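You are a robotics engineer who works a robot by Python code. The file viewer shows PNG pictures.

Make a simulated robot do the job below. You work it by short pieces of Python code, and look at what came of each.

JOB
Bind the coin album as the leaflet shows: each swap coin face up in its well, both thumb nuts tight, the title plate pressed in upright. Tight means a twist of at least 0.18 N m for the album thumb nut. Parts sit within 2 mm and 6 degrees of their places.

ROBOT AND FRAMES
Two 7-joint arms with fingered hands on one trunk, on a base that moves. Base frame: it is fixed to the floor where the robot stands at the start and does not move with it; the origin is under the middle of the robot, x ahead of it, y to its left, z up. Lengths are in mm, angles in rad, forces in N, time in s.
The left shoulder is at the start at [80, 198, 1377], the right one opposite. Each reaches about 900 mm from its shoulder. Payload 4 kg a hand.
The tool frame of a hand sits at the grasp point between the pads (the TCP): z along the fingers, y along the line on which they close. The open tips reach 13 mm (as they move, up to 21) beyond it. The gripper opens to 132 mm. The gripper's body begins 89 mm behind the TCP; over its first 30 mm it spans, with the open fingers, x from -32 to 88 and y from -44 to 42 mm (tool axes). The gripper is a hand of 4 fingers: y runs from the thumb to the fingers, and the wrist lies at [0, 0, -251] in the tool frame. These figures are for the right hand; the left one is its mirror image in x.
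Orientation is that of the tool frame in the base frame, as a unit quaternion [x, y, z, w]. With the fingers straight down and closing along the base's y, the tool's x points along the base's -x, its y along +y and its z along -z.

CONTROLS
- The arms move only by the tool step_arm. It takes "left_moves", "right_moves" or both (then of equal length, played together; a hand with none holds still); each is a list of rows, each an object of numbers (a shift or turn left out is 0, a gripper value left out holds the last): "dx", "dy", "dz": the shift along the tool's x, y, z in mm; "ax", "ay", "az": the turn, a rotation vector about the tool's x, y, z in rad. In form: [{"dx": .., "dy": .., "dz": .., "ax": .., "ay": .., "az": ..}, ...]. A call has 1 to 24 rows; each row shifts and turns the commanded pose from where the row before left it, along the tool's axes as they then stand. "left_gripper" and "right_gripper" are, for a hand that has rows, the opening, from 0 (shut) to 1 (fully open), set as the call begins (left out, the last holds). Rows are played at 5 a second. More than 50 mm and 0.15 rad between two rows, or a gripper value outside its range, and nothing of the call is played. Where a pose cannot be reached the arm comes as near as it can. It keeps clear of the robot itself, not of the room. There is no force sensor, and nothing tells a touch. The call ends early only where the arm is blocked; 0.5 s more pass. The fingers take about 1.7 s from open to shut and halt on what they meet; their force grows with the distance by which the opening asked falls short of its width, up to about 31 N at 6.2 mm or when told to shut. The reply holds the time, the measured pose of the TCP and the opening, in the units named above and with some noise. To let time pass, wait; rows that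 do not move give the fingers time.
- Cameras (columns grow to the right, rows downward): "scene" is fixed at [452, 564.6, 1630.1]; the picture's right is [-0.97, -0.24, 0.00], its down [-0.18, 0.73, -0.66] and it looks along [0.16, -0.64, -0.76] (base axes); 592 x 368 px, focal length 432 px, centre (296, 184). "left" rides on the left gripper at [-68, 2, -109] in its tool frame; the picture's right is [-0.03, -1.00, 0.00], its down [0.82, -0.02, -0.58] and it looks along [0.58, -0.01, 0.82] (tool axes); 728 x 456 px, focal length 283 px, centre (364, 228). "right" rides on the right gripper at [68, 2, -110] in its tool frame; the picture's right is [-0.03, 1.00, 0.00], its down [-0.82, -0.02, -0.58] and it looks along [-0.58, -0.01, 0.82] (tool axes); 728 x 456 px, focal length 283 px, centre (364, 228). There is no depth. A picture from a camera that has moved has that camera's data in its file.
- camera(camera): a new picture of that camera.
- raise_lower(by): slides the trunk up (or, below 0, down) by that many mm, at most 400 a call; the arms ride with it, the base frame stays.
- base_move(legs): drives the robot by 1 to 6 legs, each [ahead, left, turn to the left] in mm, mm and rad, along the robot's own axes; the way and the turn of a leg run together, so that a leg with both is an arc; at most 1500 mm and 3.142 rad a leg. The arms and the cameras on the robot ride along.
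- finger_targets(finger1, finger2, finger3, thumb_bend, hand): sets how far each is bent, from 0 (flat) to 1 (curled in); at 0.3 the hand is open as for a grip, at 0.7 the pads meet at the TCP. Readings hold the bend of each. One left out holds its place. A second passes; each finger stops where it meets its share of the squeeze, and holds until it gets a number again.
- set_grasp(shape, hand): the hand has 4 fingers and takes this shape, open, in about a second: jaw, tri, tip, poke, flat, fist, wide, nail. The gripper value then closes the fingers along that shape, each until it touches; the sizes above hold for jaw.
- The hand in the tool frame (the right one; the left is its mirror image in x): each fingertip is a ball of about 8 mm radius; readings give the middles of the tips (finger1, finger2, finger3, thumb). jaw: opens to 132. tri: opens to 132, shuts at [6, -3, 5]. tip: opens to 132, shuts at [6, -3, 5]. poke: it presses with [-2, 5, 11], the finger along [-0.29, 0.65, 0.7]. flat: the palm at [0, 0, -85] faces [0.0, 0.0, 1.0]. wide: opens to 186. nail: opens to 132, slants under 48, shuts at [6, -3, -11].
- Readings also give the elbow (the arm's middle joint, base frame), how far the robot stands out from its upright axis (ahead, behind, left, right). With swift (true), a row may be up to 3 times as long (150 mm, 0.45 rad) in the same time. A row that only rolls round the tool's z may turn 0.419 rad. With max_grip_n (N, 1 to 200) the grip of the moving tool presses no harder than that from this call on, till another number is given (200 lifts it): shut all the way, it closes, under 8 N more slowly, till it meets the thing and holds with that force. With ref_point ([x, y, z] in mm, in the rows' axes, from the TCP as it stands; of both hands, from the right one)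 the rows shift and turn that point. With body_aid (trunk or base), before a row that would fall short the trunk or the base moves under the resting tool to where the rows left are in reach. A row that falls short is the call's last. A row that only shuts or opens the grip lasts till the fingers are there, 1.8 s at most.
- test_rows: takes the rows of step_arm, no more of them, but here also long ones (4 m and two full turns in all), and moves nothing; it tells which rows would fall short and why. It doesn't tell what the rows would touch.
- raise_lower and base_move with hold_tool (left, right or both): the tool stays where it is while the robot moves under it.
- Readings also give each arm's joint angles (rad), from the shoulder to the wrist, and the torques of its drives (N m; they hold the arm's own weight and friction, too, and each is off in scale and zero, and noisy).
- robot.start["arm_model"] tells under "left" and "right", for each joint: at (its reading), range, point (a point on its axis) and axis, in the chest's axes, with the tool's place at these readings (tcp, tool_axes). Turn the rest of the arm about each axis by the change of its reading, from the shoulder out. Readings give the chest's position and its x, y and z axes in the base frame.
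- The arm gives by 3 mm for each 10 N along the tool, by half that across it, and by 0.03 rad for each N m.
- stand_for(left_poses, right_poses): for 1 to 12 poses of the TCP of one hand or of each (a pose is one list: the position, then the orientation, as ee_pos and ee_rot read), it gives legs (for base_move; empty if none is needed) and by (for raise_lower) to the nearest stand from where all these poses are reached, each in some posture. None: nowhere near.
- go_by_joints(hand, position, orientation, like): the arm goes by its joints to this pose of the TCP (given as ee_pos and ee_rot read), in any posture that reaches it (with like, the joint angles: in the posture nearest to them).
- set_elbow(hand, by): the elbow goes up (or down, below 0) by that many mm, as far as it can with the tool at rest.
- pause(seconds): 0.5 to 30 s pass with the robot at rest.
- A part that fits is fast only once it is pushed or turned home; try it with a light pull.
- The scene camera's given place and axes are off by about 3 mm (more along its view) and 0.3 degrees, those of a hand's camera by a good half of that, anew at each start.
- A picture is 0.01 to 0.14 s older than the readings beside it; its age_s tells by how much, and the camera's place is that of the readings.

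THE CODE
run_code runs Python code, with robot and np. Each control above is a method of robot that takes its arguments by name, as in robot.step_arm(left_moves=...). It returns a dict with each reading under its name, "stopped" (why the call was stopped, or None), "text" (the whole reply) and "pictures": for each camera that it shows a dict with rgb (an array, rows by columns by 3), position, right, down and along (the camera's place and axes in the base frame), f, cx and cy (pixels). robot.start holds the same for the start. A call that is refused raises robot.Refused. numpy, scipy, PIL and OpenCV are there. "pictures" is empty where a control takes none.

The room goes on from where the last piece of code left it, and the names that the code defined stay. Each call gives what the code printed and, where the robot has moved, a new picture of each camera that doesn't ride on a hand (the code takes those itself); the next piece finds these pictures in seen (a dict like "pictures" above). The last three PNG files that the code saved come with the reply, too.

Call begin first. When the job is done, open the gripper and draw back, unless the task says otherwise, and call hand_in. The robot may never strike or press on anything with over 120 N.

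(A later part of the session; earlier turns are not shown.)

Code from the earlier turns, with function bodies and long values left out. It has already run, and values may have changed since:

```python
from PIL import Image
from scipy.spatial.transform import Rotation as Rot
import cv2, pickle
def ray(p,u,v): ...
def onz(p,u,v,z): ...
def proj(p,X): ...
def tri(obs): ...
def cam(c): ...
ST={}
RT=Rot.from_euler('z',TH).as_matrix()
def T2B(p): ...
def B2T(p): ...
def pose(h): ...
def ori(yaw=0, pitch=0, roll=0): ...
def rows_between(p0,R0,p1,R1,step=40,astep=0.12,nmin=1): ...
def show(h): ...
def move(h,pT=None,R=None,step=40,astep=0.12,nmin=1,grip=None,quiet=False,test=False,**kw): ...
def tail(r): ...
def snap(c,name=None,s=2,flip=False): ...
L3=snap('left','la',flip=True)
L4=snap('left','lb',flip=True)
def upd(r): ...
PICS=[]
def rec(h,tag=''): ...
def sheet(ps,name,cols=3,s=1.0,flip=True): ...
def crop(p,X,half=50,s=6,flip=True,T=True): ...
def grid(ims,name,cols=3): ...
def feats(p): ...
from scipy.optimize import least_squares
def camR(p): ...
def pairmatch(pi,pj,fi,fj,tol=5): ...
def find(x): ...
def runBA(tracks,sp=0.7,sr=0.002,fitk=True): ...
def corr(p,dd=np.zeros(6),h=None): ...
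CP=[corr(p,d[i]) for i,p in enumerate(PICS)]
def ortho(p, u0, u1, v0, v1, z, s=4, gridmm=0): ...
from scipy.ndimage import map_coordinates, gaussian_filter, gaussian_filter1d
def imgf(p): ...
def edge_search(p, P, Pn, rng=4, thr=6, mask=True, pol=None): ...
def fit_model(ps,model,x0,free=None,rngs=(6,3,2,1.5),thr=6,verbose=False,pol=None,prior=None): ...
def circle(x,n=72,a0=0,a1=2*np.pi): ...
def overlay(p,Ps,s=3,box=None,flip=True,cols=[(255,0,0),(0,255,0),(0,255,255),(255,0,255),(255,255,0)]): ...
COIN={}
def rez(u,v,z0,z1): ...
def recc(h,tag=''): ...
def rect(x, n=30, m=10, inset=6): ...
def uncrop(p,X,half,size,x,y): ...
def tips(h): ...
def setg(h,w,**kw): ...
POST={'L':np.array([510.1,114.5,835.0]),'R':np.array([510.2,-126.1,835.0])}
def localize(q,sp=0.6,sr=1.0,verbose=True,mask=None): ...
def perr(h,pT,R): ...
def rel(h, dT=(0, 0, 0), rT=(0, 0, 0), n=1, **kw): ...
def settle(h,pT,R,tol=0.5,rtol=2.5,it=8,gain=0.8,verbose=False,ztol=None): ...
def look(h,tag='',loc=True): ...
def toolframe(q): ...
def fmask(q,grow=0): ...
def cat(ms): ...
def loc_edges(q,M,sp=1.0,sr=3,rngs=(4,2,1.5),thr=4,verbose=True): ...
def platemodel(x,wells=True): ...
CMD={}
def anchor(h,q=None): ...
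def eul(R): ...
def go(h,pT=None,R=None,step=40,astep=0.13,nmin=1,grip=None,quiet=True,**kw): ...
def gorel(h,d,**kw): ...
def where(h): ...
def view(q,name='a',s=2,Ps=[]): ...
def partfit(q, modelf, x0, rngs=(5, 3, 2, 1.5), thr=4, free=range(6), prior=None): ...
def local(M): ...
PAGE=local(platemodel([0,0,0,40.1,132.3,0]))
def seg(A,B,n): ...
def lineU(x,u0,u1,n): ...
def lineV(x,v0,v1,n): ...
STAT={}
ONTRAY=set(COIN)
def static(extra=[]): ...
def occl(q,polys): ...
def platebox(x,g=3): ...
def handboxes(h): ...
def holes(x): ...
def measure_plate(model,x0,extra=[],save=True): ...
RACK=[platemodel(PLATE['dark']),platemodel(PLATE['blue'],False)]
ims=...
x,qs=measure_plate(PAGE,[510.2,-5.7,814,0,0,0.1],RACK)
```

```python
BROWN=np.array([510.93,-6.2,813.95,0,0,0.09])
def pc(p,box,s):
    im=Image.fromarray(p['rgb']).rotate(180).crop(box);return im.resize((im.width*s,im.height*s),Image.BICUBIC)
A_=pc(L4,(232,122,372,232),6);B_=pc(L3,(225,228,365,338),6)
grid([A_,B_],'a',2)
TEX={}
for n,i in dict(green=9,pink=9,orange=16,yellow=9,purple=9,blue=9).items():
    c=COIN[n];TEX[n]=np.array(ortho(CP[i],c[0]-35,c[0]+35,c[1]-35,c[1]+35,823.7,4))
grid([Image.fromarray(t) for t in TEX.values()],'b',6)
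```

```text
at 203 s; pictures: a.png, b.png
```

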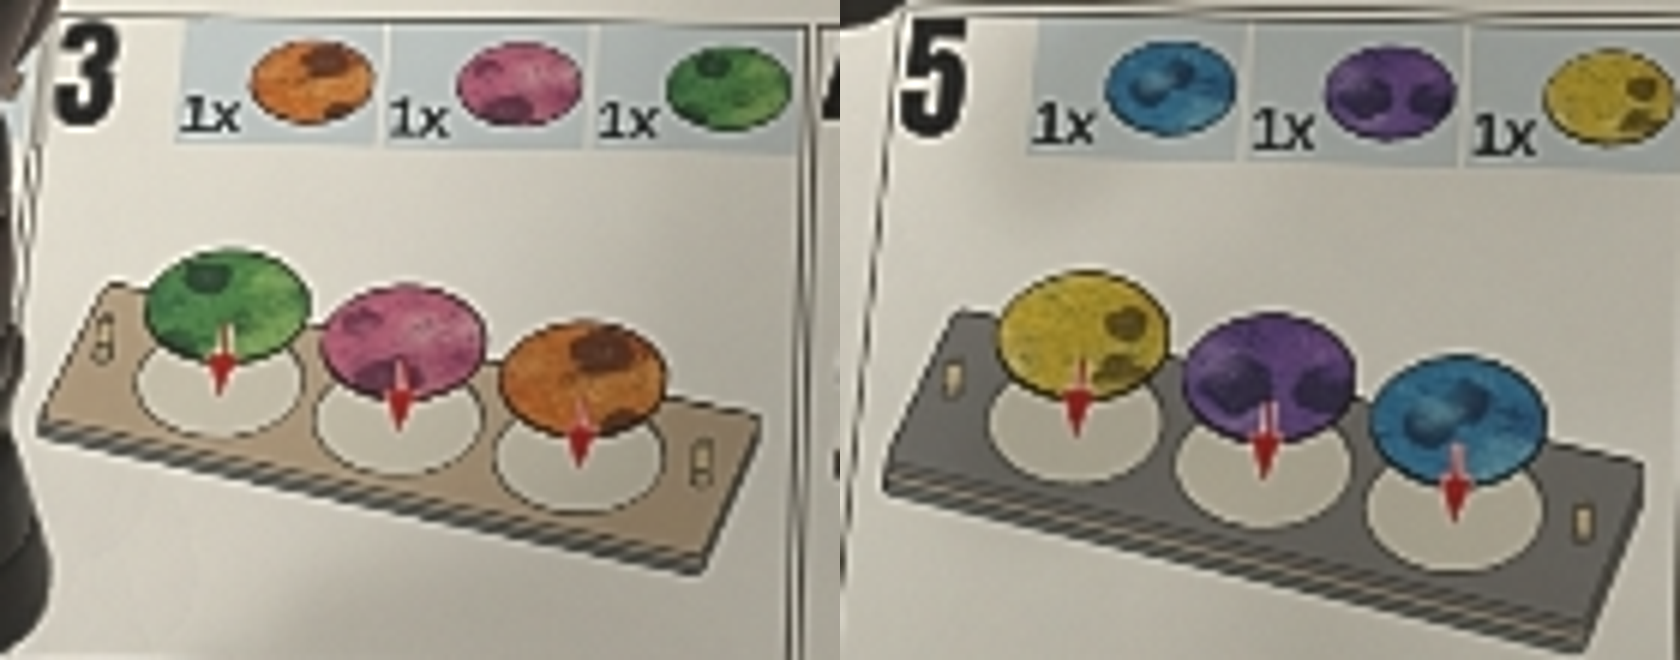

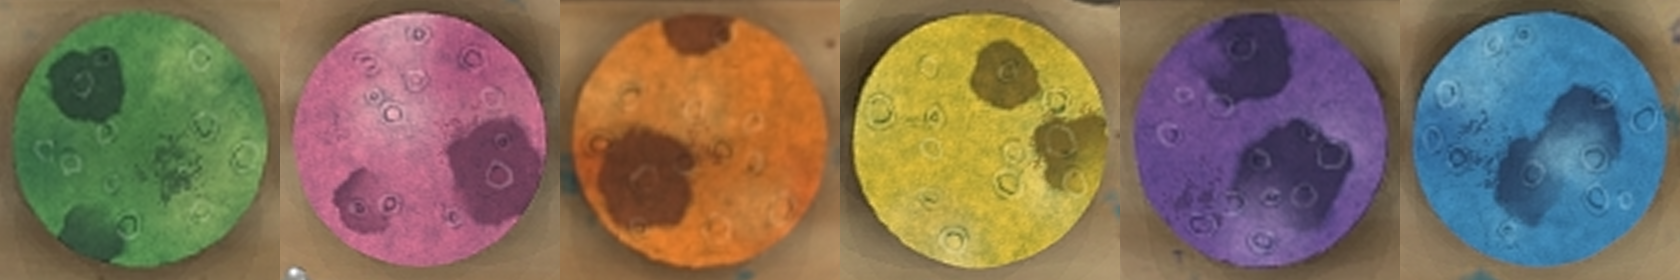

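```python
from scipy.optimize import minimize
def yawfit(img,corn,n,t,c0):
    # album coords: X right, Y back
    H=cv2.getPerspectiveTransform(np.float32([[-132,40],[-132,-40],[132,-40],[132,40]]),np.float32(corn))
    f=lambda p:cv2.perspectiveTransform(np.float32([[p]]),H)[0,0].astype(float)
    A=np.c_[(f([t+20,0])-f([t-20,0]))/40,(f([t,20])-f([t,-20]))/40]
    I=np.array(img).astype(float).mean(2);Tm=gaussian_filter(TEX[n].astype(float).mean(2),6)
    g=np.array([(x,y) for x in np.arange(-28,28.1,1.5) for y in np.arange(-28,28.1,1.5) if x*x+y*y<27**2])
    uv0=g@A.T;g=g[~((np.abs(uv0[:,0]+3)<18)&(uv0[:,1]>5))]
    def sc(z):
        th=np.radians(z[0]);Rz=np.array([[np.cos(th),-np.sin(th)],[np.sin(th),np.cos(th)]])
        uv=g@A.T+c0+z[1:3];a=map_coordinates(I,[uv[:,1],uv[:,0]],order=1)
        s=g@Rz;b=map_coordinates(Tm,[140-s[:,1]*4,140+s[:,0]*4],order=1)
        return -np.corrcoef(a,b)[0,1]+0.002*(z[1]**2+z[2]**2)
    th=min(np.arange(-180,180,4.),key=lambda a:sc(np.array([a,0,0])))
    r=minimize(sc,[th,0.5,0.5],method='Nelder-Mead');return r.x,-r.fun
YAW={}
c3=[(108,283),(38,420),(700,557),(762,412)];c5=[(957-840,310),(885-840,465),(1585-840,622),(1645-840,463)]
for n,img,corn,t,c0 in (('green',A_,c3,-72,(228,305)),('pink',A_,c3,0,(403,342)),('orange',A_,c3,72,(583,378)),('yellow',B_,c5,-72,(243,335)),('purple',B_,c5,0,(429,377)),('blue',B_,c5,72,(618,421))):
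    z,s=yawfit(img,corn,n,t,np.array(c0,float));YAW[n]=z[0];print(n,z,s)
```

```text
green [0.   0.   1.56] 0.9448234038482782
pink [-66.66   0.64   0.94] 0.9501130761893913
orange [-134.35    0.22    0.41] 0.9499353384020389
yellow [-30.98  -0.54   1.38] 0.9451246598162194
purple [-98.5   -0.21   1.  ] 0.970309225844823
blue [-164.47    0.2     0.31] 0.9762573926254049
at 203 s; pictures: none, as the robot has not moved
```

```python
best=[]
for d0 in (-3,3):
    pass
# well size from the near (occluding) top edge in views from opposite sides
for name,c in (('brown',[499.6,299.75]),('dark',[609.7,299.8])):
    pts=[]
    for q in CP[:29]:
        o=B2T(q['position']);a=np.arctan2(o[1]-c[1],o[0]-c[0])
        if np.hypot(o[0]-c[0],o[1]-c[1])<50: continue
        M=circle([c[0],c[1],827.25,32.3],20,a-1.0,a+1.0)
        i,uv,n=edge_search(q,M[0],M[1],2,10)
        pts+=[B2T(onz(q,*w,827.25))[:2] for w in uv]
    pts=np.array(pts);s=least_squares(lambda x:np.linalg.norm(pts-x[:2],axis=1)-x[2],[*c,32],loss='cauchy',f_scale=0.2);print(name,len(pts),s.x)
anchor('left',qs[0])
gorel('left',[0,0,15])
p0,R0=CMD['left'];print(robot.test_rows(left_moves=rows_between(p0,R0,T2B([720,7.4,860]),ori(270))+[dict(dz=30)])['text'])
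print(robot.test_rows(left_moves=rows_between(p0,R0,T2B([720,-75,860]),ori(247))+[dict(dz=30)])['text'])
```

```text
brown 178 [499.49 300.22  32.86]
dark 256 [609.75 299.62  32.48]
left hand would fall short: row 7 (row 7: joint 7 at its end (1 is at the shoulder); short by 21.0 mm and 0.0 rad; the last pose is in reach with the trunk moved by -50.0 mm; with body_aid the robot looks for a place from which the rows are in reach)
left fingertips at the last pose, as now bent (base frame): [[743.0, -215.0, 824.0], [753.0, -181.0, 825.0], [649.0, -152.0, 825.0], [639.0, -187.0, 825.0]]
left hand would fall short: row 6, 7 (row 6: the arm is stretched; short by 28.0 mm and 0.052 rad; the last pose is in reach with the trunk moved by -100.0 mm; with body_aid the robot looks for a place from which the rows are in reach)
left fingertips at the last pose, as now bent (base frame): [[705.0, -311.0, 823.0], [728.0, -283.0, 824.0], [643.0, -216.0, 825.0], [621.0, -244.0, 825.0]]
at 203 s; pictures: scene
```

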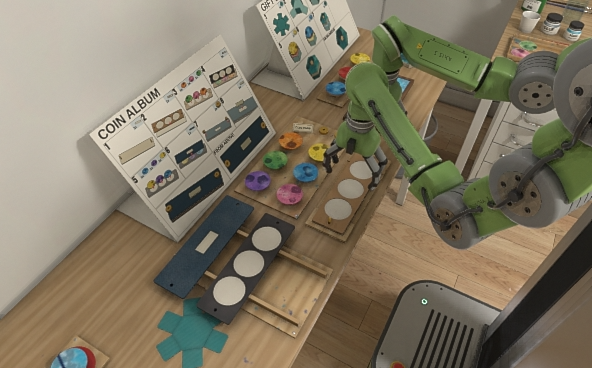

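```python
go('left',[540,40,900],ori(180));go('left',[560,40,900],ori(90))
go('right',[540,-215,900],ori(90))
r=upd(robot.raise_lower(by=-80,hold_tool='both'));show('left');show('right');print(ST['left_elbow'],ST['right_elbow'],ST['chest position'],ST['trunk travel left (down, up)'])
ALB=lambda x:(lambda R:((PAGE[0]@R.T+x[:3])@RT.T,(PAGE[1]@R.T+x[:3])@RT.T))(Rot.from_euler('xyz',x[3:6],degrees=True).as_matrix())
def locq(h,extra=[],polys=[],verbose=True,anc=True):
    q=recc(h);q['mask']=occl(q,polys);q=loc_edges(q,static(extra),sp=0.8,sr=1.5,verbose=verbose)
    if anc: anchor(h,q)
    return q
anchor('left');anchor('right')
setg('left',66)
go('left',[720.2,7.4,850],ori(90));print(tips('left'),ST['left_joint angles'],ST['left_elbow'])
q=locq('left');print(where('left'))
view(q,'a',2,[static()[0]])
```

```text
>> right hand out of reach, approached as far as the arm can: row 1
left T [560.9  39.7 900.4] yaw,pitch,roll [89.93, -0.43, 0.19] w 88.8 q [-0.384, 0.04, 0.541, 1.412, 2.025, 2.662, -0.735] t 212.6
right T [ 541.3 -215.7  901. ] yaw,pitch,roll [89.93, -0.07, -0.09] w 131.9 q [0.047, -0.45, 1.21, 1.103, 2.251, 2.368, -0.934] t 212.6
[316.7, 68.2, 1057.0] [175.3, -254.9, 1101.0] [87.1, -24.5, 1348.9] [-758.0, 82.0]
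[[-18.1  41.7   5.6]
 [ 17.8  41.1   4.2]
 [ 18.9 -40.5   4.7]
 [-18.3 -40.6   4.5]] [-0.337, 0.859, -0.028, 0.7, 2.55, 1.854, -0.253] [437.9, -8.4, 1151.5]
loce left 150 med 0.25 dT [ 0.99 -0.54  0.52] [ 2.57  0.78 -0.53]
(array([718.83,   6.66, 851.15]), array([89.88,  0.12,  0.15]))
at 217 s; pictures: scene, a.png
```

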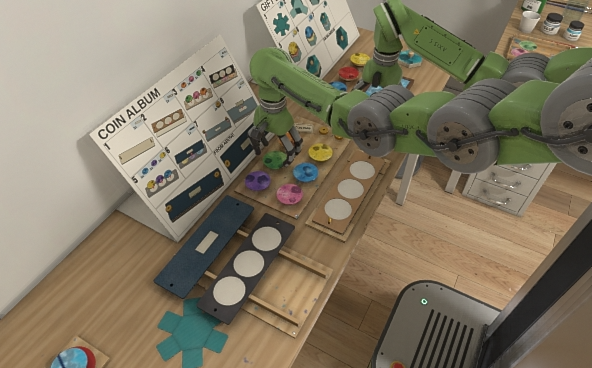

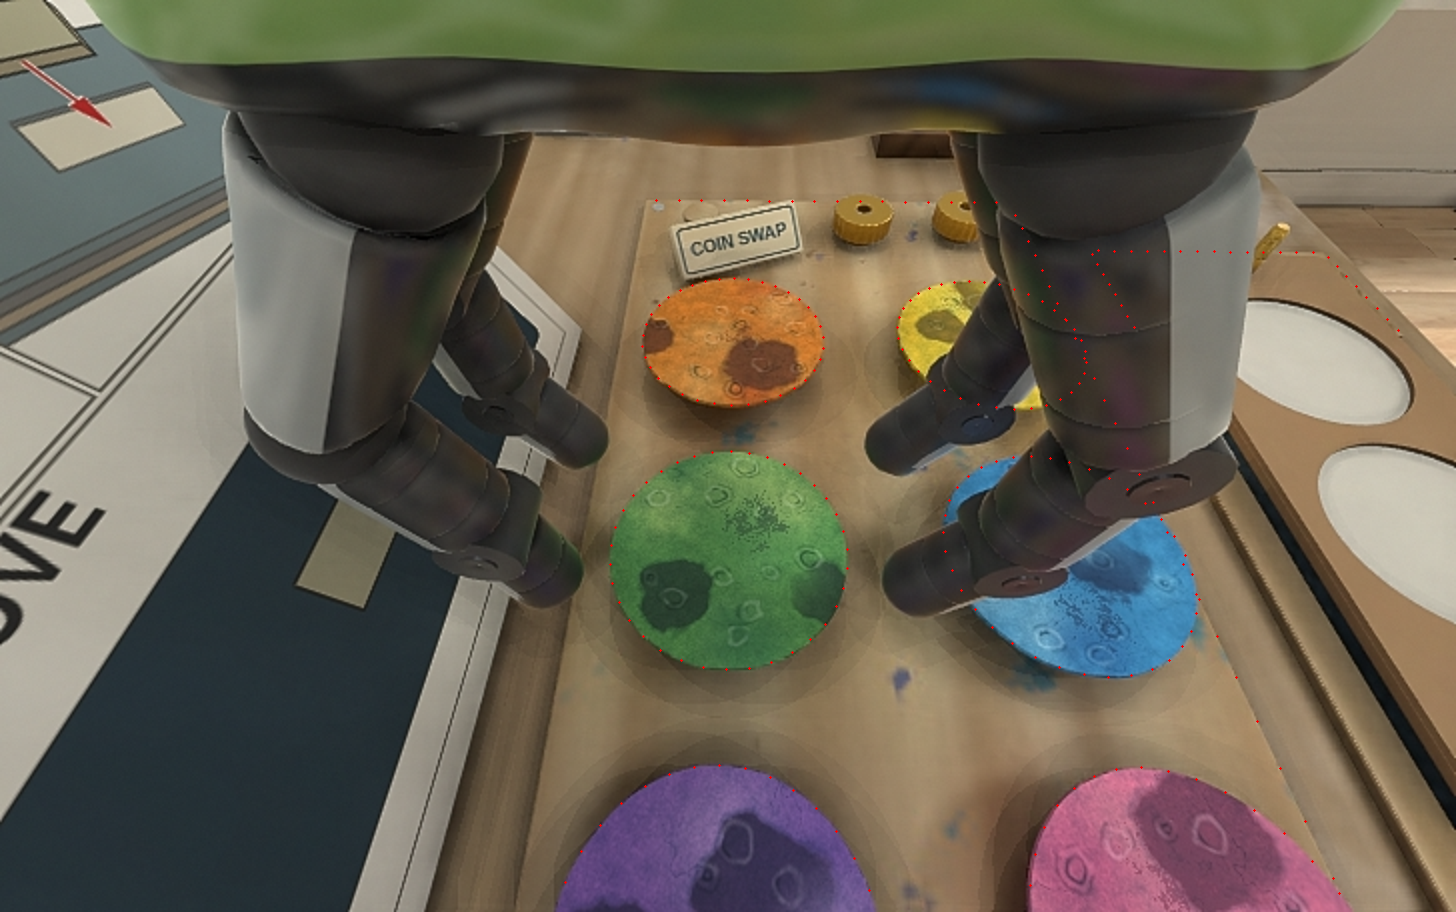

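```python
go('left',[720.2,7.4,829.3],ori(90),step=7)
q=locq('left');print(where('left'))
e=B2T(CMD['left'][0])-[720.2,7.4,829.3]
if np.abs(e).max()>0.7: gorel('left',-e)
setg('left',0,max_grip_n=6);print(ST['left_gripper_width'],tips('left'),ST['clock'])
q1=recc('left');q1['mask']=fmask(q1,-1)
DISC=local(circle([0,0,0,31.72],72))
def inhand(q,x):
    pt,Rt=toolframe(q);R=Rot.from_euler('xyz',x[3:6],degrees=True).as_matrix()
    return Rt.T@(T2B(x[:3])-pt),Rt.T@RT@R
def coinfit(q,x0,rngs=(5,3,2,1.5)):
    x,info,P=partfit(q,DISC,list(x0[:3])+[0,0,0],free=range(5),rngs=rngs,prior=[5,5,5,5,5]);return x,info,P
x,info,P=coinfit(q1,[720.2,7.4,823.7]);print(x,info,inhand(q1,x)[0])
gorel('left',[0,0,14],step=4);print(ST['left_gripper_width'],tips('left'))
q2=recc('left');q2['mask']=fmask(q2,-1)
x,info,P=coinfit(q2,[720.2,7.4,837.7]);print(x,info,inhand(q2,x)[0])
grid([overlay(q1,[],4,(264,100,464,300)),overlay(q2,[P],4,(264,100,464,300))],'a',2)
```

```text
loce left 129 med 0.27 dT [ 0.75 -0.84 -0.22] [1.82 0.7  0.37]
(array([720.65,   6.59, 829.25]), array([89.86,  0.06,  0.12]))
49.4 [[-18.5  33.7   4.9]
 [ 18.9  32.5   5.7]
 [ 18.5 -33.2   4.5]
 [-18.5 -32.3   5.1]] 220.5
[720.23   9.34 822.7   -0.39   0.68   0.  ] {'n': 59, 'med': 0.17, 'views': 1} [0.24 0.01 5.55]
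45.4 [[-18.2  28.6   5. ]
 [ 17.7  28.8   5. ]
 [ 18.6 -30.9   4.4]
 [-19.4 -29.1   4.1]]
[720.57   5.86 831.18  -4.06  -3.95   0.  ] {'n': 37, 'med': 0.33, 'views': 1} [ 3.   -1.58 10.51]
at 223 s; pictures: scene, a.png
```

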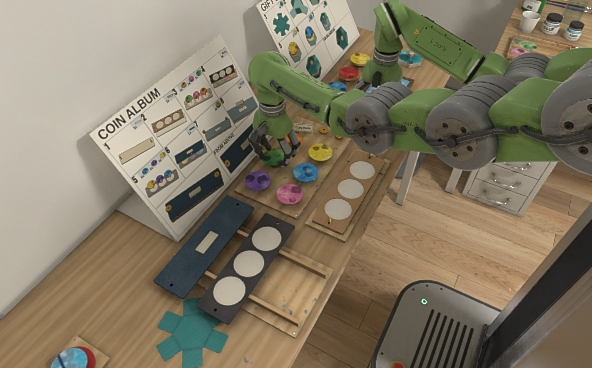

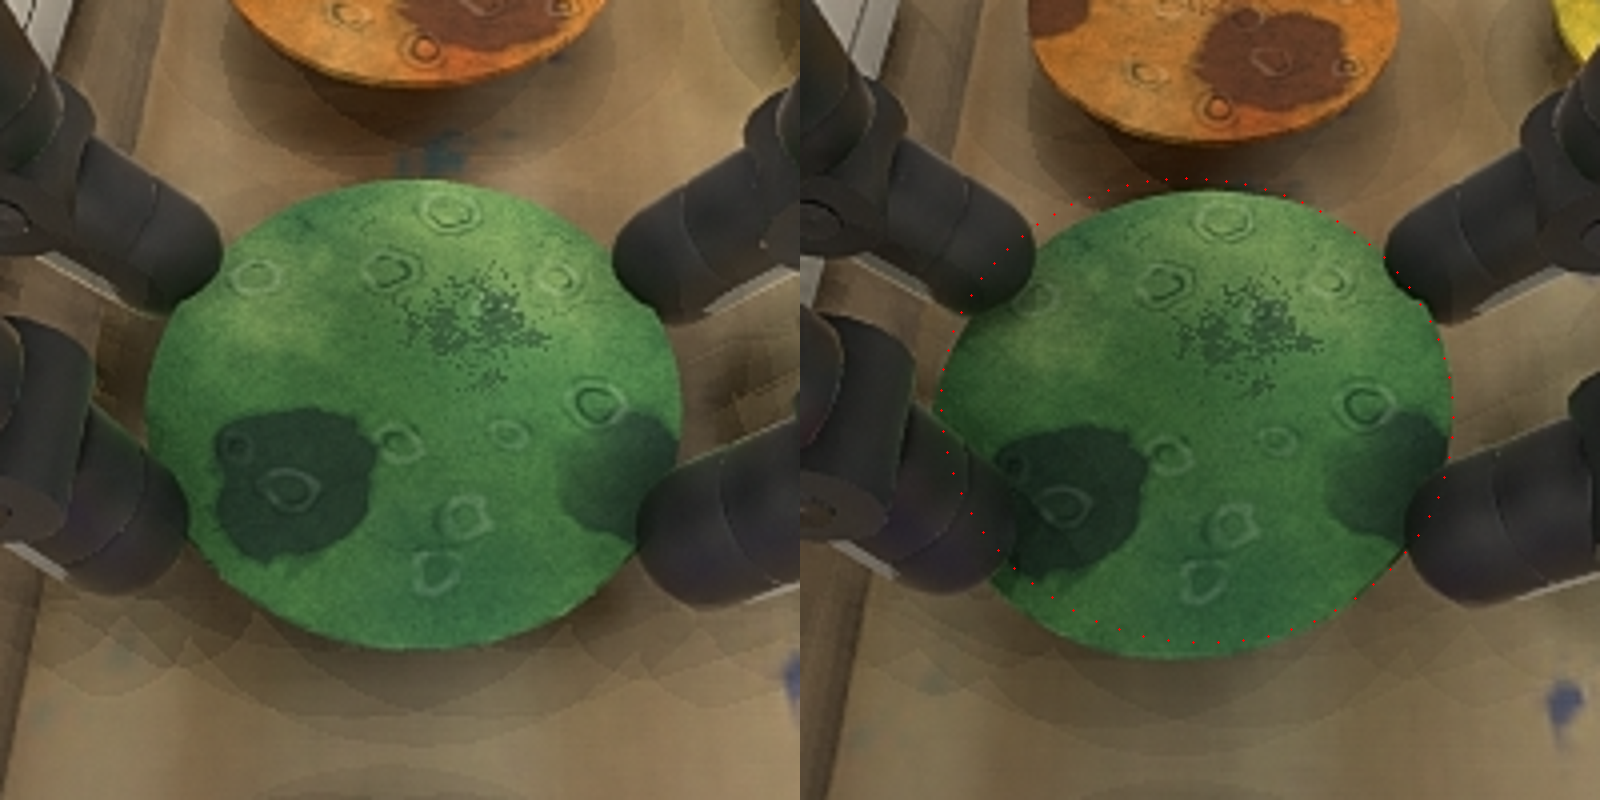

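```python
q2=recc('left');q2['mask']=fmask(q2,-1);print(ST['left_gripper_width'],tips('left'))
q2=loc_edges(q2,cat(list(STAT.values())+[circle(COIN[n],36) for n in ONTRAY if n!='green']),sp=0.8,sr=1.5)
for t in (5,10,15):
    x,info,P=partfit(q2,DISC,[720.5,7,832,0,t,0],free=range(5),rngs=(6,4,3,2,1.5));print(x,info,inhand(q2,x)[0])
qr=recc('right')
grid([overlay(q2,[P],4,(264,100,464,300)),crop(qr,[720,7,835],50,8)],'a',2)
```

```text
45.4 [[-18.2  28.6   5. ]
 [ 17.7  28.8   5. ]
 [ 18.6 -30.9   4.4]
 [-19.4 -29.1   4.1]]
loce left 112 med 0.22 dT [ 0.6  -0.5   0.27] [0.53 2.1  0.94]
[722.63   8.19 833.18  -1.8    7.39   0.  ] {'n': 48, 'med': 0.16, 'views': 1} [ 0.23 -3.21  8.72]
[722.63   8.19 833.18  -1.8    7.39   0.  ] {'n': 48, 'med': 0.16, 'views': 1} [ 0.23 -3.21  8.72]
[722.63   8.19 833.18  -1.8    7.39   0.  ] {'n': 48, 'med': 0.16, 'views': 1} [ 0.23 -3.21  8.72]
at 224 s; pictures: scene, a.png
```

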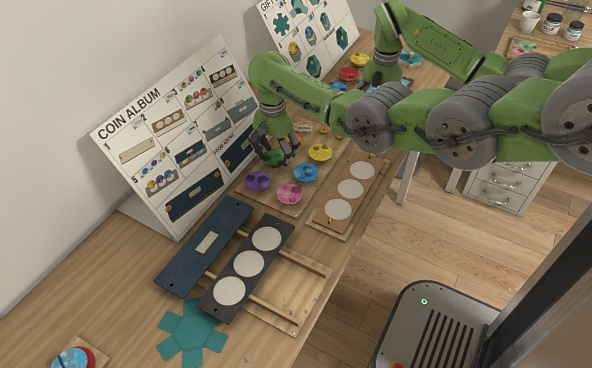

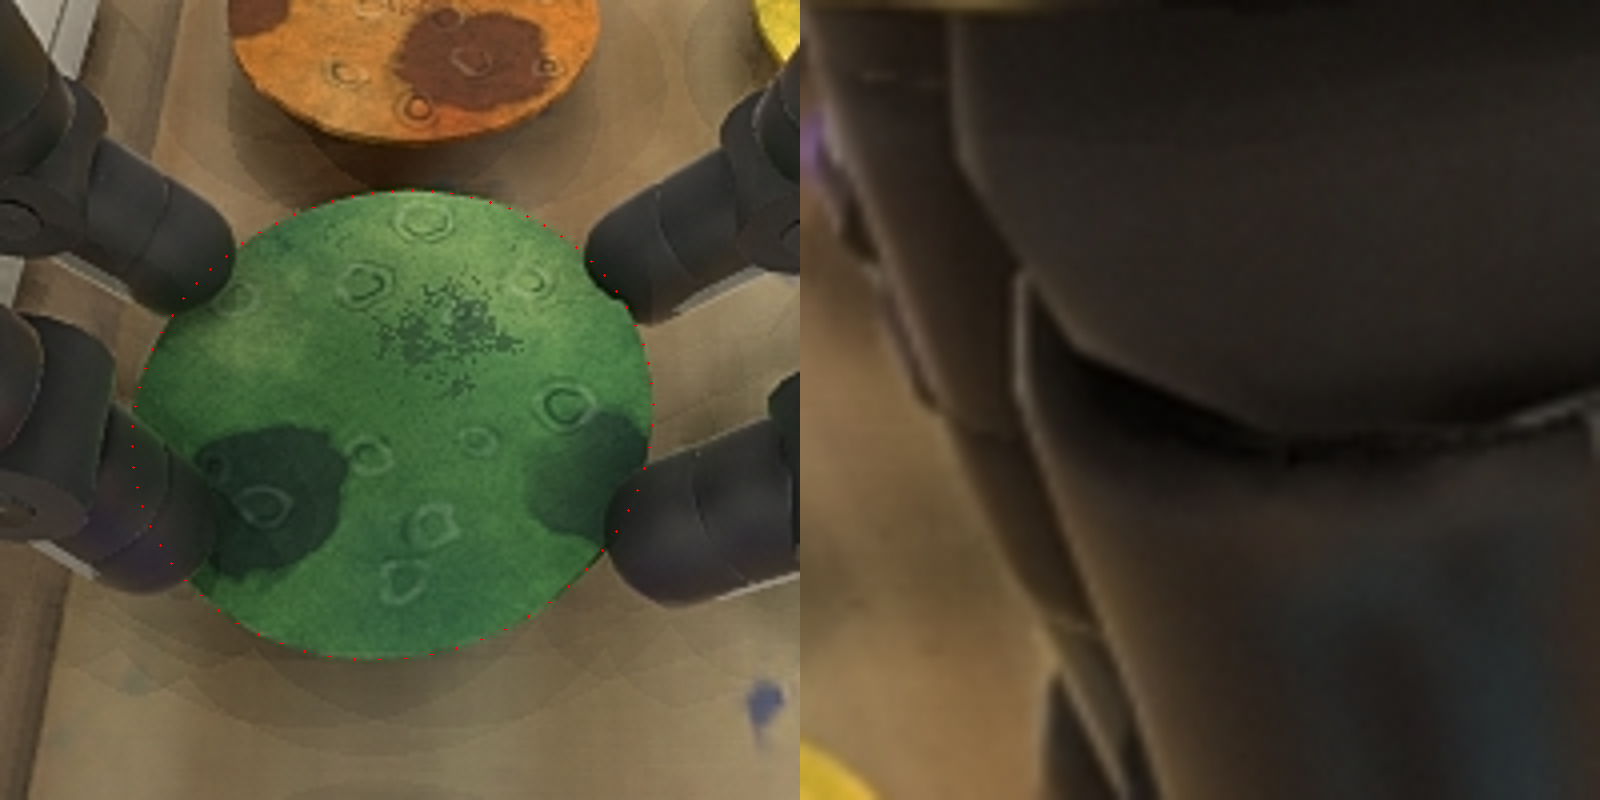

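```python
gorel('left',[-1.8,-0.5,-8.5],step=3)
setg('left',66)
q=recc('left');q['mask']=fmask(q,-1)
q=loc_edges(q,cat(list(STAT.values())+[circle(COIN[n],36) for n in ONTRAY if n!='green']),sp=0.8,sr=1.5);anchor('left',q);print(where('left'))
x,info,P=coinfit(q,[720.5,7.4,823.7]);print(x,info)
def ballfit(q,show=False):
    pt,Rt=toolframe(q);T0=np.array(q['raw']['st'][q['h']+'_fingertips']);c=dict(q);c['mask']=np.full((456,728),255,np.uint8)
    cam_t=Rt.T@(q['position']-pt)
    def model(x):
        Ps=[];Pn=[]
        for k,T in enumerate(T0):
            C=np.array([18*np.sign(T[0])+x[0],x[3+k],x[1]]);d=C-cam_t;D=np.linalg.norm(d);d/=D;s=np.sign(T[1])
            ang=np.radians(np.interp(abs(T[1]),[17,36,48,74],[52,43,33,0]))
            ax=np.array([0,-s*np.sin(ang),np.cos(ang)]);e1=ax-d*(ax@d);e1/=np.linalg.norm(e1);e2=np.cross(d,e1)
            r=x[2];rr=r*np.sqrt(1-(r/D)**2);Cc=C-d*r*r/D
            a=np.radians(np.linspace(-80,80,24))
            Ps.append(Cc+rr*(np.outer(np.cos(a),e1)+np.outer(np.sin(a),e2)));Pn.append(Cc+rr*(np.outer(np.cos(a+1e-3),e1)+np.outer(np.sin(a+1e-3),e2)))
        return np.concatenate(Ps)@Rt.T+pt,np.concatenate(Pn)@Rt.T+pt
    x,info=fit_model([c],model,np.r_[0,T0[:,2].mean(),8,T0[:,1]],rngs=(4,3,2,1.5),thr=5)
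    return x,info,model(x)[0],T0
xb,info,Pb,T0=ballfit(q);print(xb,info,T0.tolist())
for i in range(29,len(CP)):
    if CP[i]['raw']['st'][CP[i]['h']+'_gripper_width']>60 and (i%3==0): 
        xb,info,_,T0=ballfit(CP[i]);print(i,CP[i]['h'],xb,info,T0[:,2].mean())
overlay(q,[P,Pb],6,(244,120,484,270)).save('a.png')
```

```text
loce left 116 med 0.25 dT [ 1.09 -1.12  0.73] [ 0.72  1.9  -0.21]
(array([718.  ,   7.53, 834.55]), array([89.85, -0.29, -0.11]))
[721.88   7.76 823.5   -0.52  -0.25   0.  ] {'n': 77, 'med': 0.17, 'views': 1}
[ -1.99   1.72   7.45  39.01  39.19 -39.57 -40.03] {'n': 96, 'med': 0.15, 'views': 1} [[-17.7, 39.1, 4.6], [18.3, 39.6, 5.6], [18.0, -39.9, 4.5], [-19.7, -40.5, 4.9]]
30 left [ -1.14   3.     7.94  54.16  54.2  -54.39 -54.68] {'n': 94, 'med': 0.2, 'views': 1} 5.25
33 left [ -0.42   3.18   8.34  45.34  44.95 -46.85 -47.02] {'n': 76, 'med': 0.31, 'views': 1} 4.725
36 left [ -0.8    2.64   8.1   44.9   44.55 -46.37 -46.42] {'n': 76, 'med': 0.34, 'views': 1} 4.725
39 right [  1.66   1.56   7.83  70.88  72.3  -72.05 -72.08] {'n': 88, 'med': 0.18, 'views': 1} 4.8
42 left [ -0.3    3.23   8.19  45.2   44.89 -46.69 -47.03] {'n': 79, 'med': 0.41, 'views': 1} 4.725
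45 right [  1.65   1.53   7.84  70.9   72.31 -72.06 -72.09] {'n': 88, 'med': 0.18, 'views': 1} 4.8
48 left [ -1.9    1.99   7.39  39.28  39.71 -39.56 -39.91] {'n': 96, 'med': 0.14, 'views': 1} 4.75
54 left [ -1.99   1.72   7.45  39.01  39.19 -39.57 -40.03] {'n': 96, 'med': 0.15, 'views': 1} 4.9
at 227 s; pictures: scene, a.png
```

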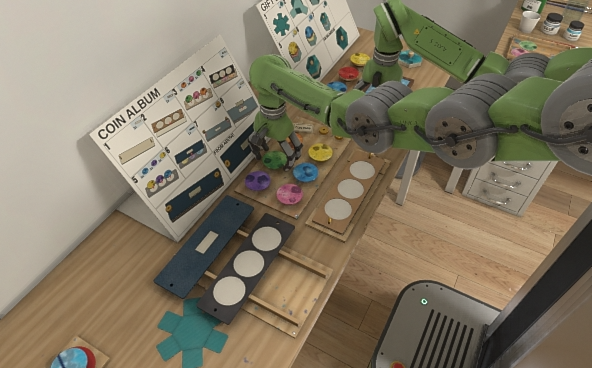

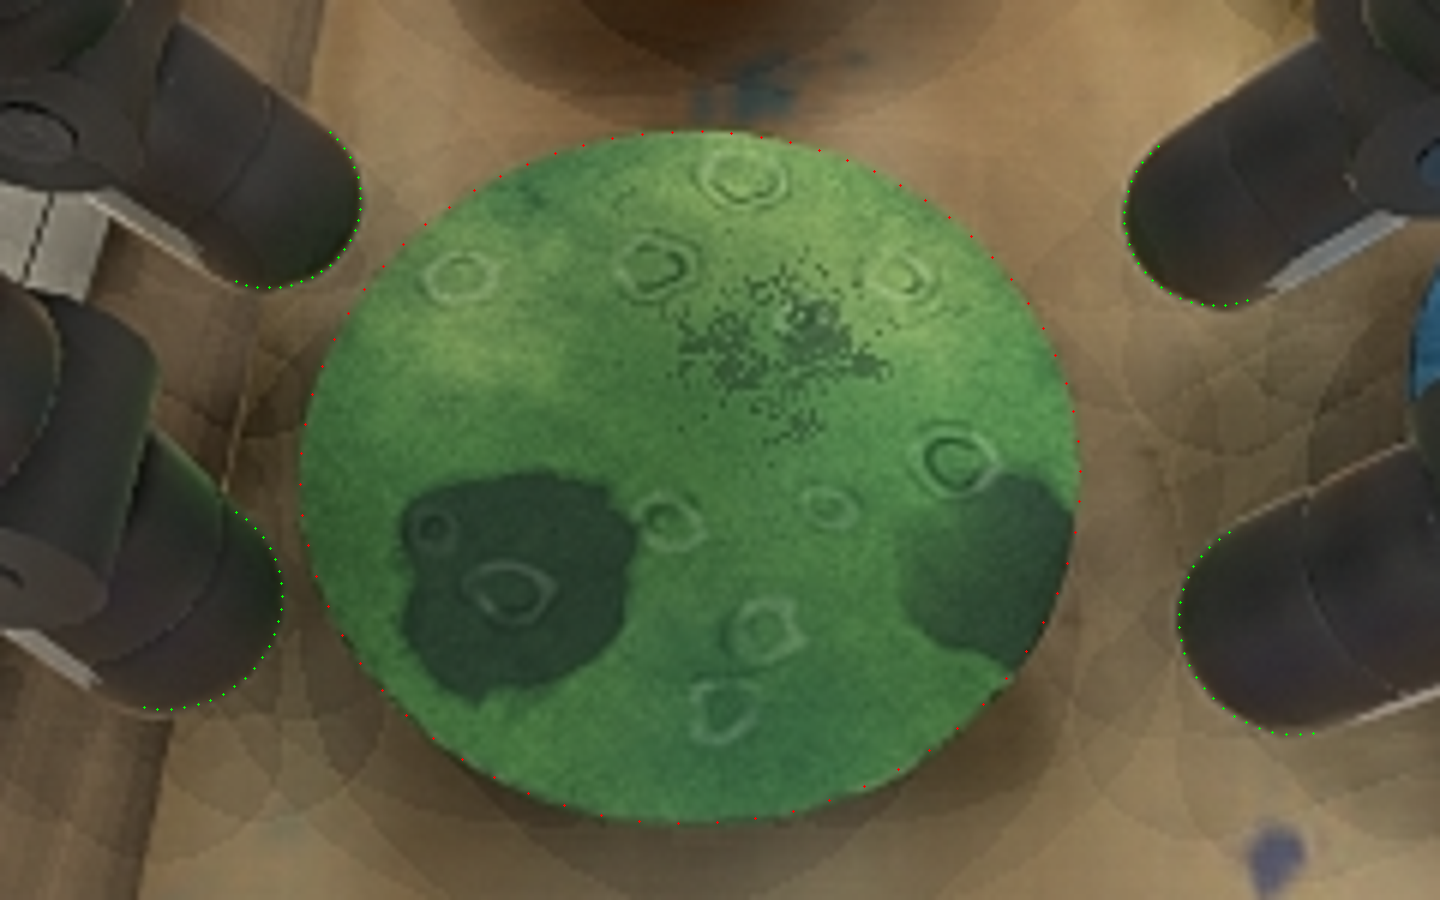

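```python
COIN['green'][:2]=x[:2]
def coinlook(h,verbose=True,x0=None):
    q=recc(h);PICS.pop();CP.pop();q['mask']=fmask(q,-1);pt,Rt=toolframe(q)
    c0=B2T(pt+Rt@np.array([0,0,4.0])) if x0 is None else x0
    x,info,P=coinfit(q,c0);c,R=inhand(q,x);nrm=-R[:,2]
    if verbose: print('coin in hand',c,'tilt x,y',np.degrees(nrm[:2]),info,'w',ST[h+'_gripper_width'],'t',ST['clock'])
    return q,x,c,nrm,P
go('left',[721.9,7.7,827.6],ori(90),step=4)
q=locq('left');print(where('left'))
coinlook('left')
```

```text
loce left 126 med 0.28 dT [ 0.06 -1.36 -0.04] [ 0.86  1.21 -0.3 ]
(array([722.11,   7.41, 827.24]), array([90.36,  0.29, -0.22]))
coin in hand [-0.4   0.35  3.97] tilt x,y [ 0.8  -0.57] {'n': 76, 'med': 0.2, 'views': 1} w 65.1 t 228.5
at 228 s; pictures: scene
```

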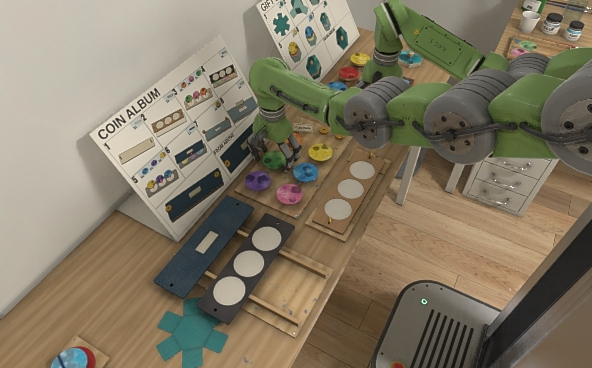

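```python
setg('left',0,max_grip_n=2);print(ST['left_gripper_width'],tips('left').tolist(),ST['clock'])
q1,*_=coinlook('left');print(tips('left').tolist())
gorel('left',[0,0,4],step=2)
for i in range(5):
    q2,x,c,nrm,P=coinlook('left');upd(robot.pause(seconds=0.5))
    if abs(c[2]-4)>2.5: break
print(tips('left').tolist())
grid([overlay(q1,[],4,(264,100,464,300)),overlay(q2,[P],4,(264,100,464,300))],'a',2)
```

```text
50.5 [[-18.2, 33.8, 5.5], [17.9, 34.2, 5.2], [17.6, -32.9, 4.9], [-18.9, -33.4, 4.8]] 229.4
coin in hand [-0.05  0.05  4.03] tilt x,y [0.85 0.34] {'n': 59, 'med': 0.15, 'views': 1} w 50.5 t 229.9
[[-18.2, 33.8, 5.5], [17.9, 34.2, 5.2], [17.6, -32.9, 4.9], [-18.9, -33.4, 4.8]]
coin in hand [ 0.   -0.06  4.22] tilt x,y [0.78 0.49] {'n': 59, 'med': 0.16, 'views': 1} w 50.5 t 231.3
coin in hand [ 0.01 -0.06  4.25] tilt x,y [0.78 0.52] {'n': 59, 'med': 0.16, 'views': 1} w 50.5 t 232.3
coin in hand [-0.01 -0.06  4.22] tilt x,y [0.76 0.49] {'n': 59, 'med': 0.17, 'views': 1} w 50.5 t 233.3
coin in hand [-0.   -0.05  4.22] tilt x,y [0.79 0.42] {'n': 59, 'med': 0.17, 'views': 1} w 50.5 t 234.3
coin in hand [ 0.03 -0.05  4.26] tilt x,y [0.83 0.41] {'n': 59, 'med': 0.16, 'views': 1} w 50.5 t 235.3
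[[-18.2, 33.8, 5.5], [17.9, 34.2, 5.2], [17.6, -32.9, 4.9], [-18.9, -33.4, 4.8]]
at 236 s; pictures: scene, a.png
```

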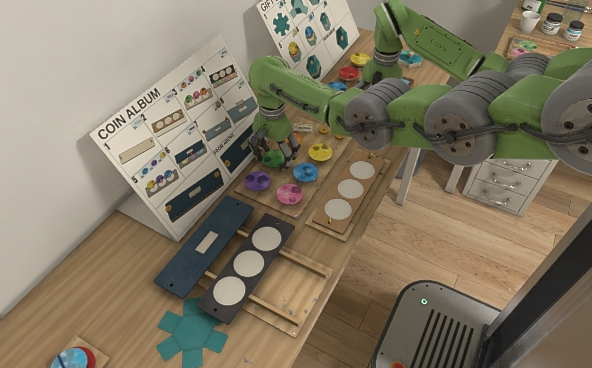

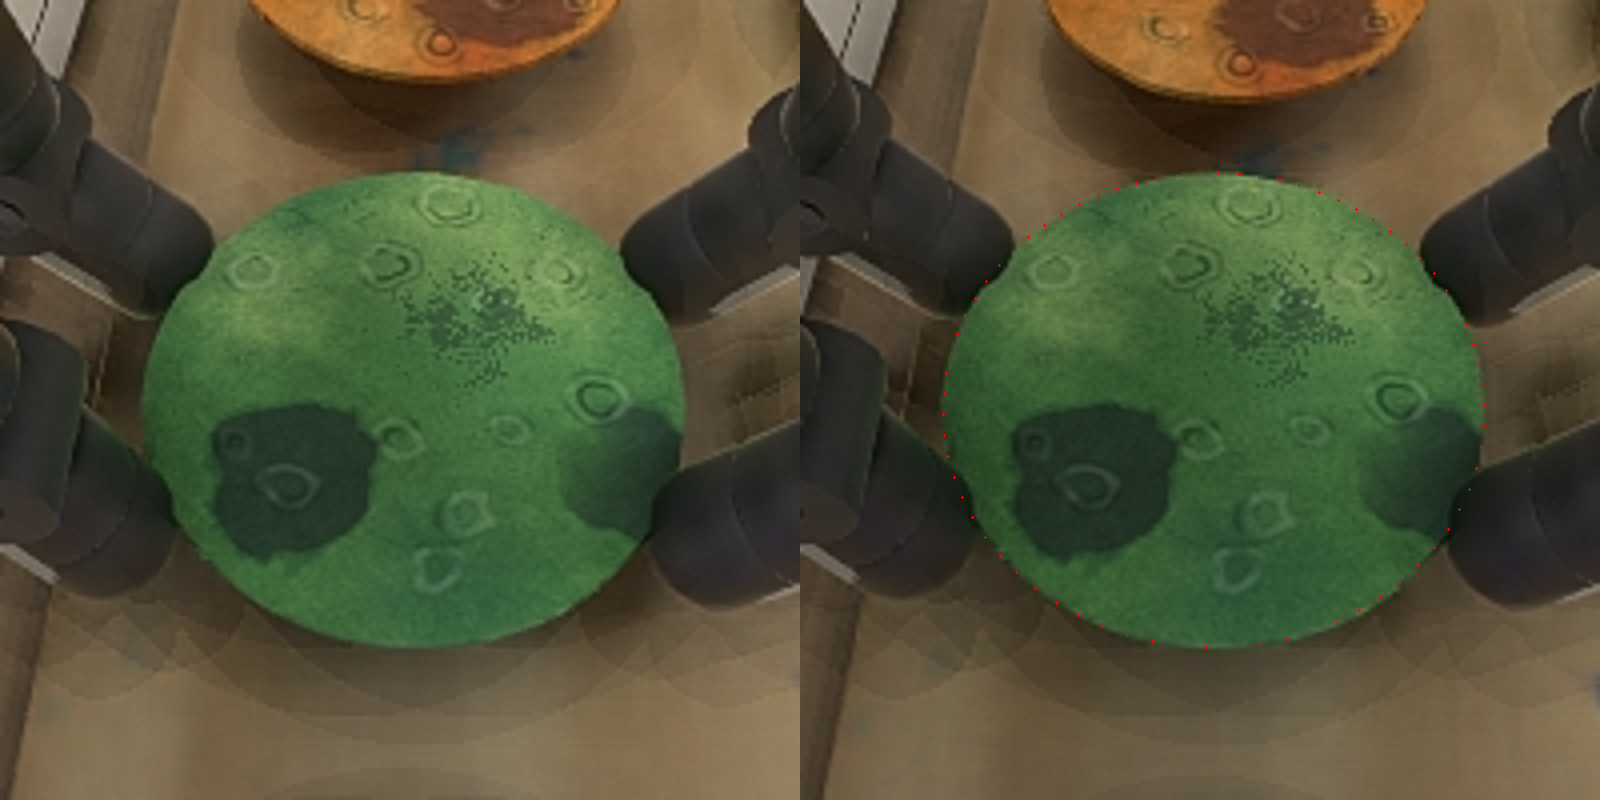

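```python
for n,img,corn,t,c0 in (('green',A_,c3,-72,(228,305)),):
    TEXs=TEX[n];TEX[n]=np.array(Image.fromarray(TEXs).rotate(-40,Image.BICUBIC))
    z,s=yawfit(img,corn,n,t,np.array(c0,float));TEX[n]=TEXs;YAW[n]=z[0]-40;print(n,YAW[n],s)
ONTRAY.discard('green')
def wellpos(x,k):
    R=Rot.from_euler('xyz',x[3:6],degrees=True).as_matrix();return R@[0,(72.1,0,-72.1)[k],0]+x[:3]
def discpoly(c,r=34): return circle([c[0],c[1],c[2],r],24)[0]
def overwell(h,page,k,verbose=True):
    q=recc(h);q['mask']=fmask(q,-1);pt,Rt=toolframe(q)
    x,info,P=coinfit(q,B2T(pt+Rt@np.array([0,0,4.0])));c,R=inhand(q,x)
    q['mask']=occl(q,[discpoly(x)])
    q=loc_edges(q,static([ALB(page)]),sp=0.8,sr=1.5,verbose=verbose);anchor(h,q)
    pt,Rt=toolframe(q);cw=B2T(pt+Rt@c);e=cw-wellpos(page,k)
    print('coin in hand',c,np.degrees(-R[:2,2]),info['med'],'coin-well',e,'tool',where(h))
    return q,e,P
gorel('left',[0,0,28],step=8)
W=wellpos(BROWN,0);yaw=90+YAW['green']
go('left',[W[0],W[1],858],ori(yaw),step=20)
go('left',[W[0],W[1],838],ori(yaw),step=8)
q,e,P=overwell('left',BROWN,0)
view(q,'a',2,[static([ALB(BROWN)])[0]])
```

```text
green -0.03817934614184537 0.9454083689634656
loce left 229 med 0.19 dT [-0.73 -0.99  0.29] [-2.    1.49  0.96]
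coin in hand [-0.26 -0.02  4.04] [ 0.55 -0.03] 0.18 coin-well [-0.43  1.41 20.46] tool (array([510.37,  67.04, 838.45]), array([89.99, -0.08,  0.12]))
at 242 s; pictures: scene, a.png
```

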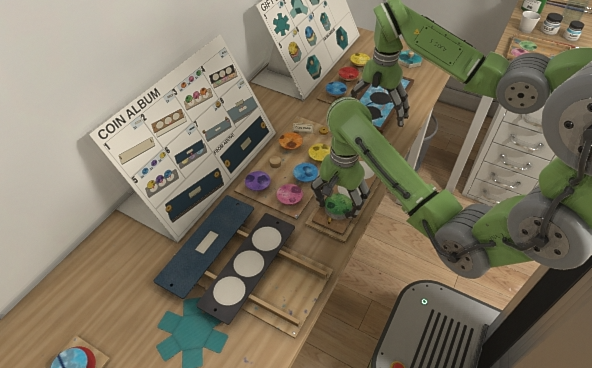

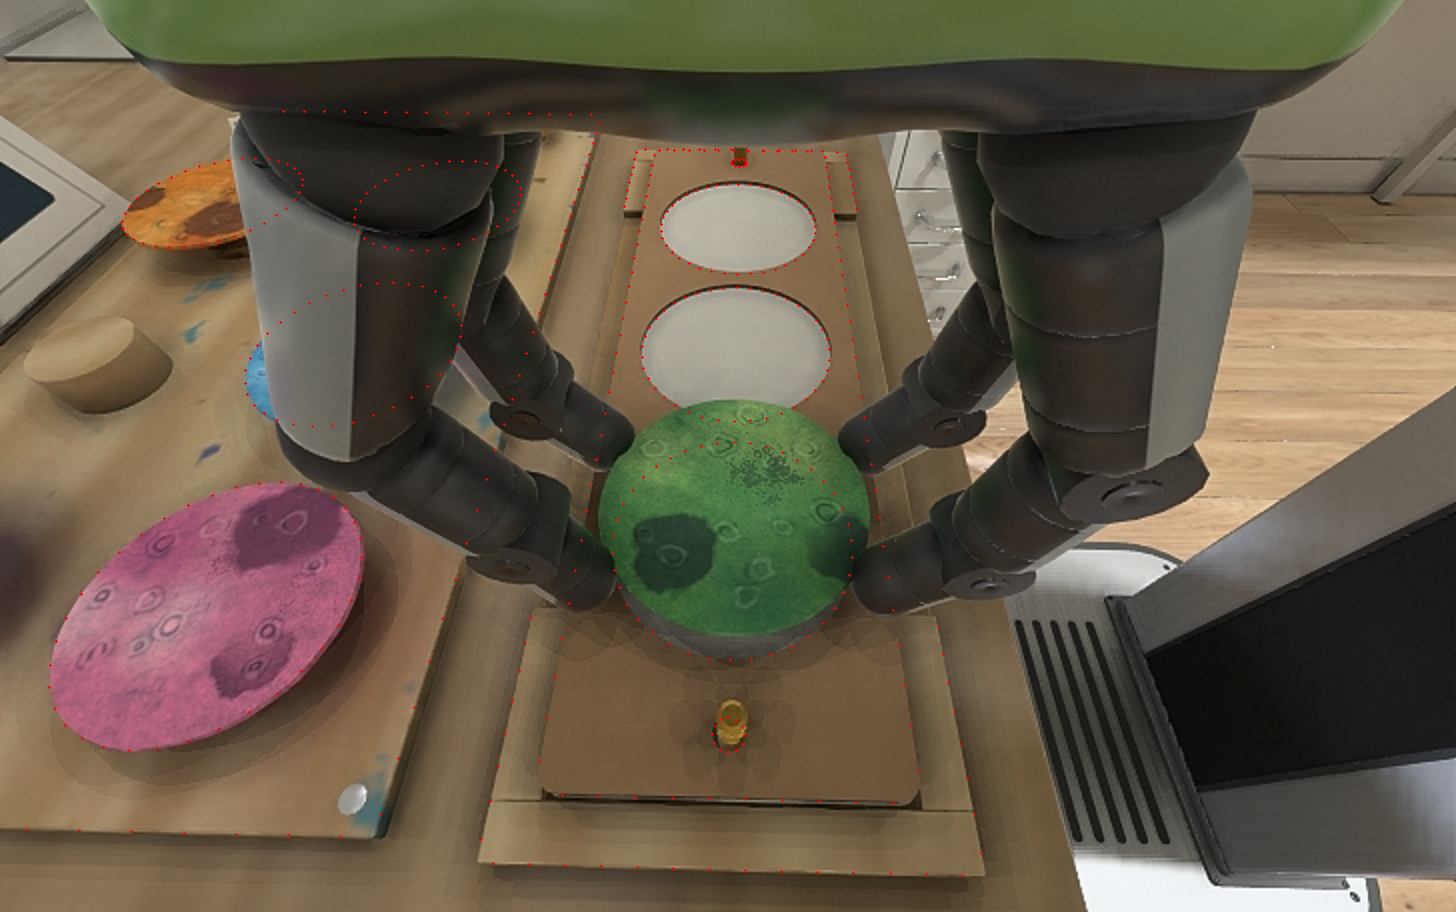

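```python
def center_coin(h,page,k,zt,tol=0.35,it=5,e=None):
    for i in range(it):
        z=B2T(CMD[h][0])[2]
        gorel(h,[-e[0],-e[1],zt-z],step=4)
        q,e,P=overwell(h,page,k,False)
        if np.hypot(e[0],e[1])<tol and abs(B2T(CMD[h][0])[2]-zt)<0.8: break
    return q,e
q,e=center_coin('left',BROWN,0,829.8,e=e)
qr=recc('right')
grid([overlay(q,[],4,(264,100,464,300)),crop(qr,wellpos(BROWN,0),40,10)],'a',2)
```

```text
coin in hand [-0.07  0.1   4.12] [ 0.3  -0.48] 0.25 coin-well [ 0.26 -0.15 11.33] tool (array([511.18,  65.67, 829.4 ]), array([89.99, -0.03,  0.1 ]))
at 244 s; pictures: scene, a.png
```

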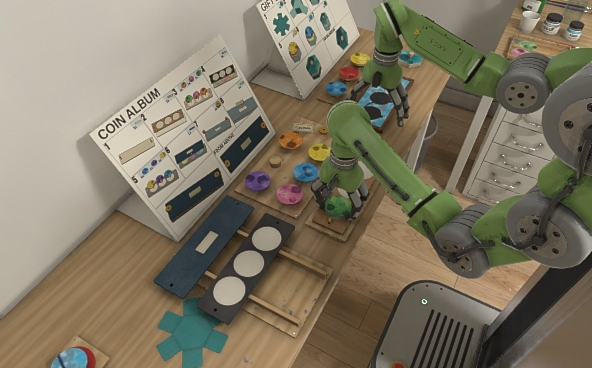

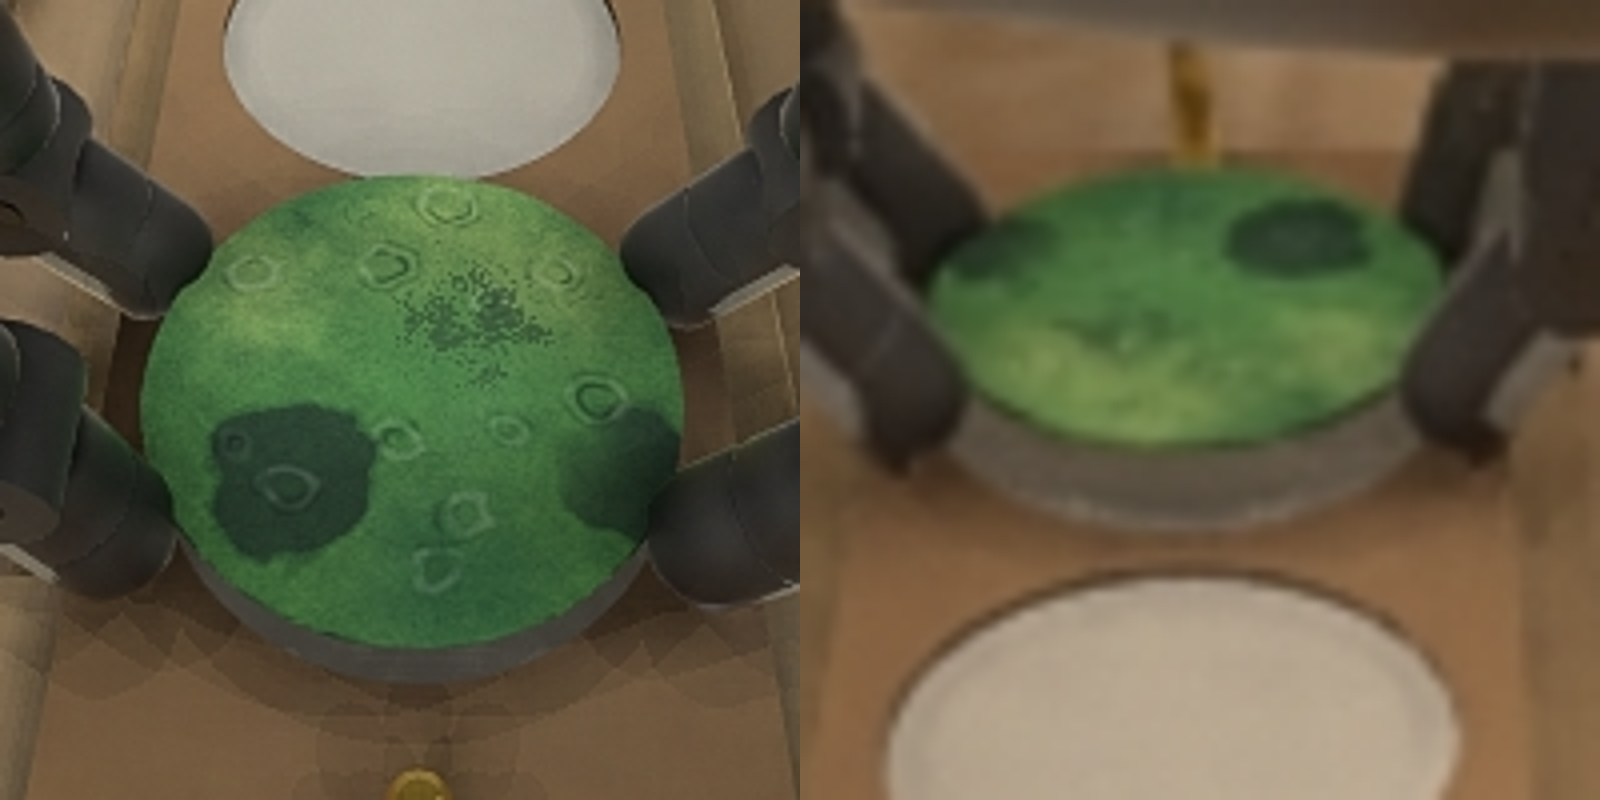

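```python
def check_coin(h,page,k,name='a'):
    W=wellpos(page,k)
    q=recc(h);q['mask']=occl(q,[discpoly(W,36)])
    q=loc_edges(q,static([ALB(page)]),sp=0.8,sr=1.5,verbose=False);anchor(h,q);q['mask']=fmask(q,-1)
    x,info,P=coinfit(q,W+[0,0,0],rngs=(6,4,3,2,1.5));print('coin-well',x[:3]-W,'tilt',x[3:5],info)
    return q,x,P
setg('left',66)
gorel('left',[0,0,14],step=7)
q,x,P=check_coin('left',BROWN,0)
qr=recc('right')
grid([crop(q,wellpos(BROWN,0),80,5),crop(qr,wellpos(BROWN,0),40,10)],'a',2)
```

```text
coin-well [0.19 0.65 1.19] tilt [ 0.26 -0.65] {'n': 67, 'med': 0.16, 'views': 1}
at 247 s; pictures: scene, a.png
```

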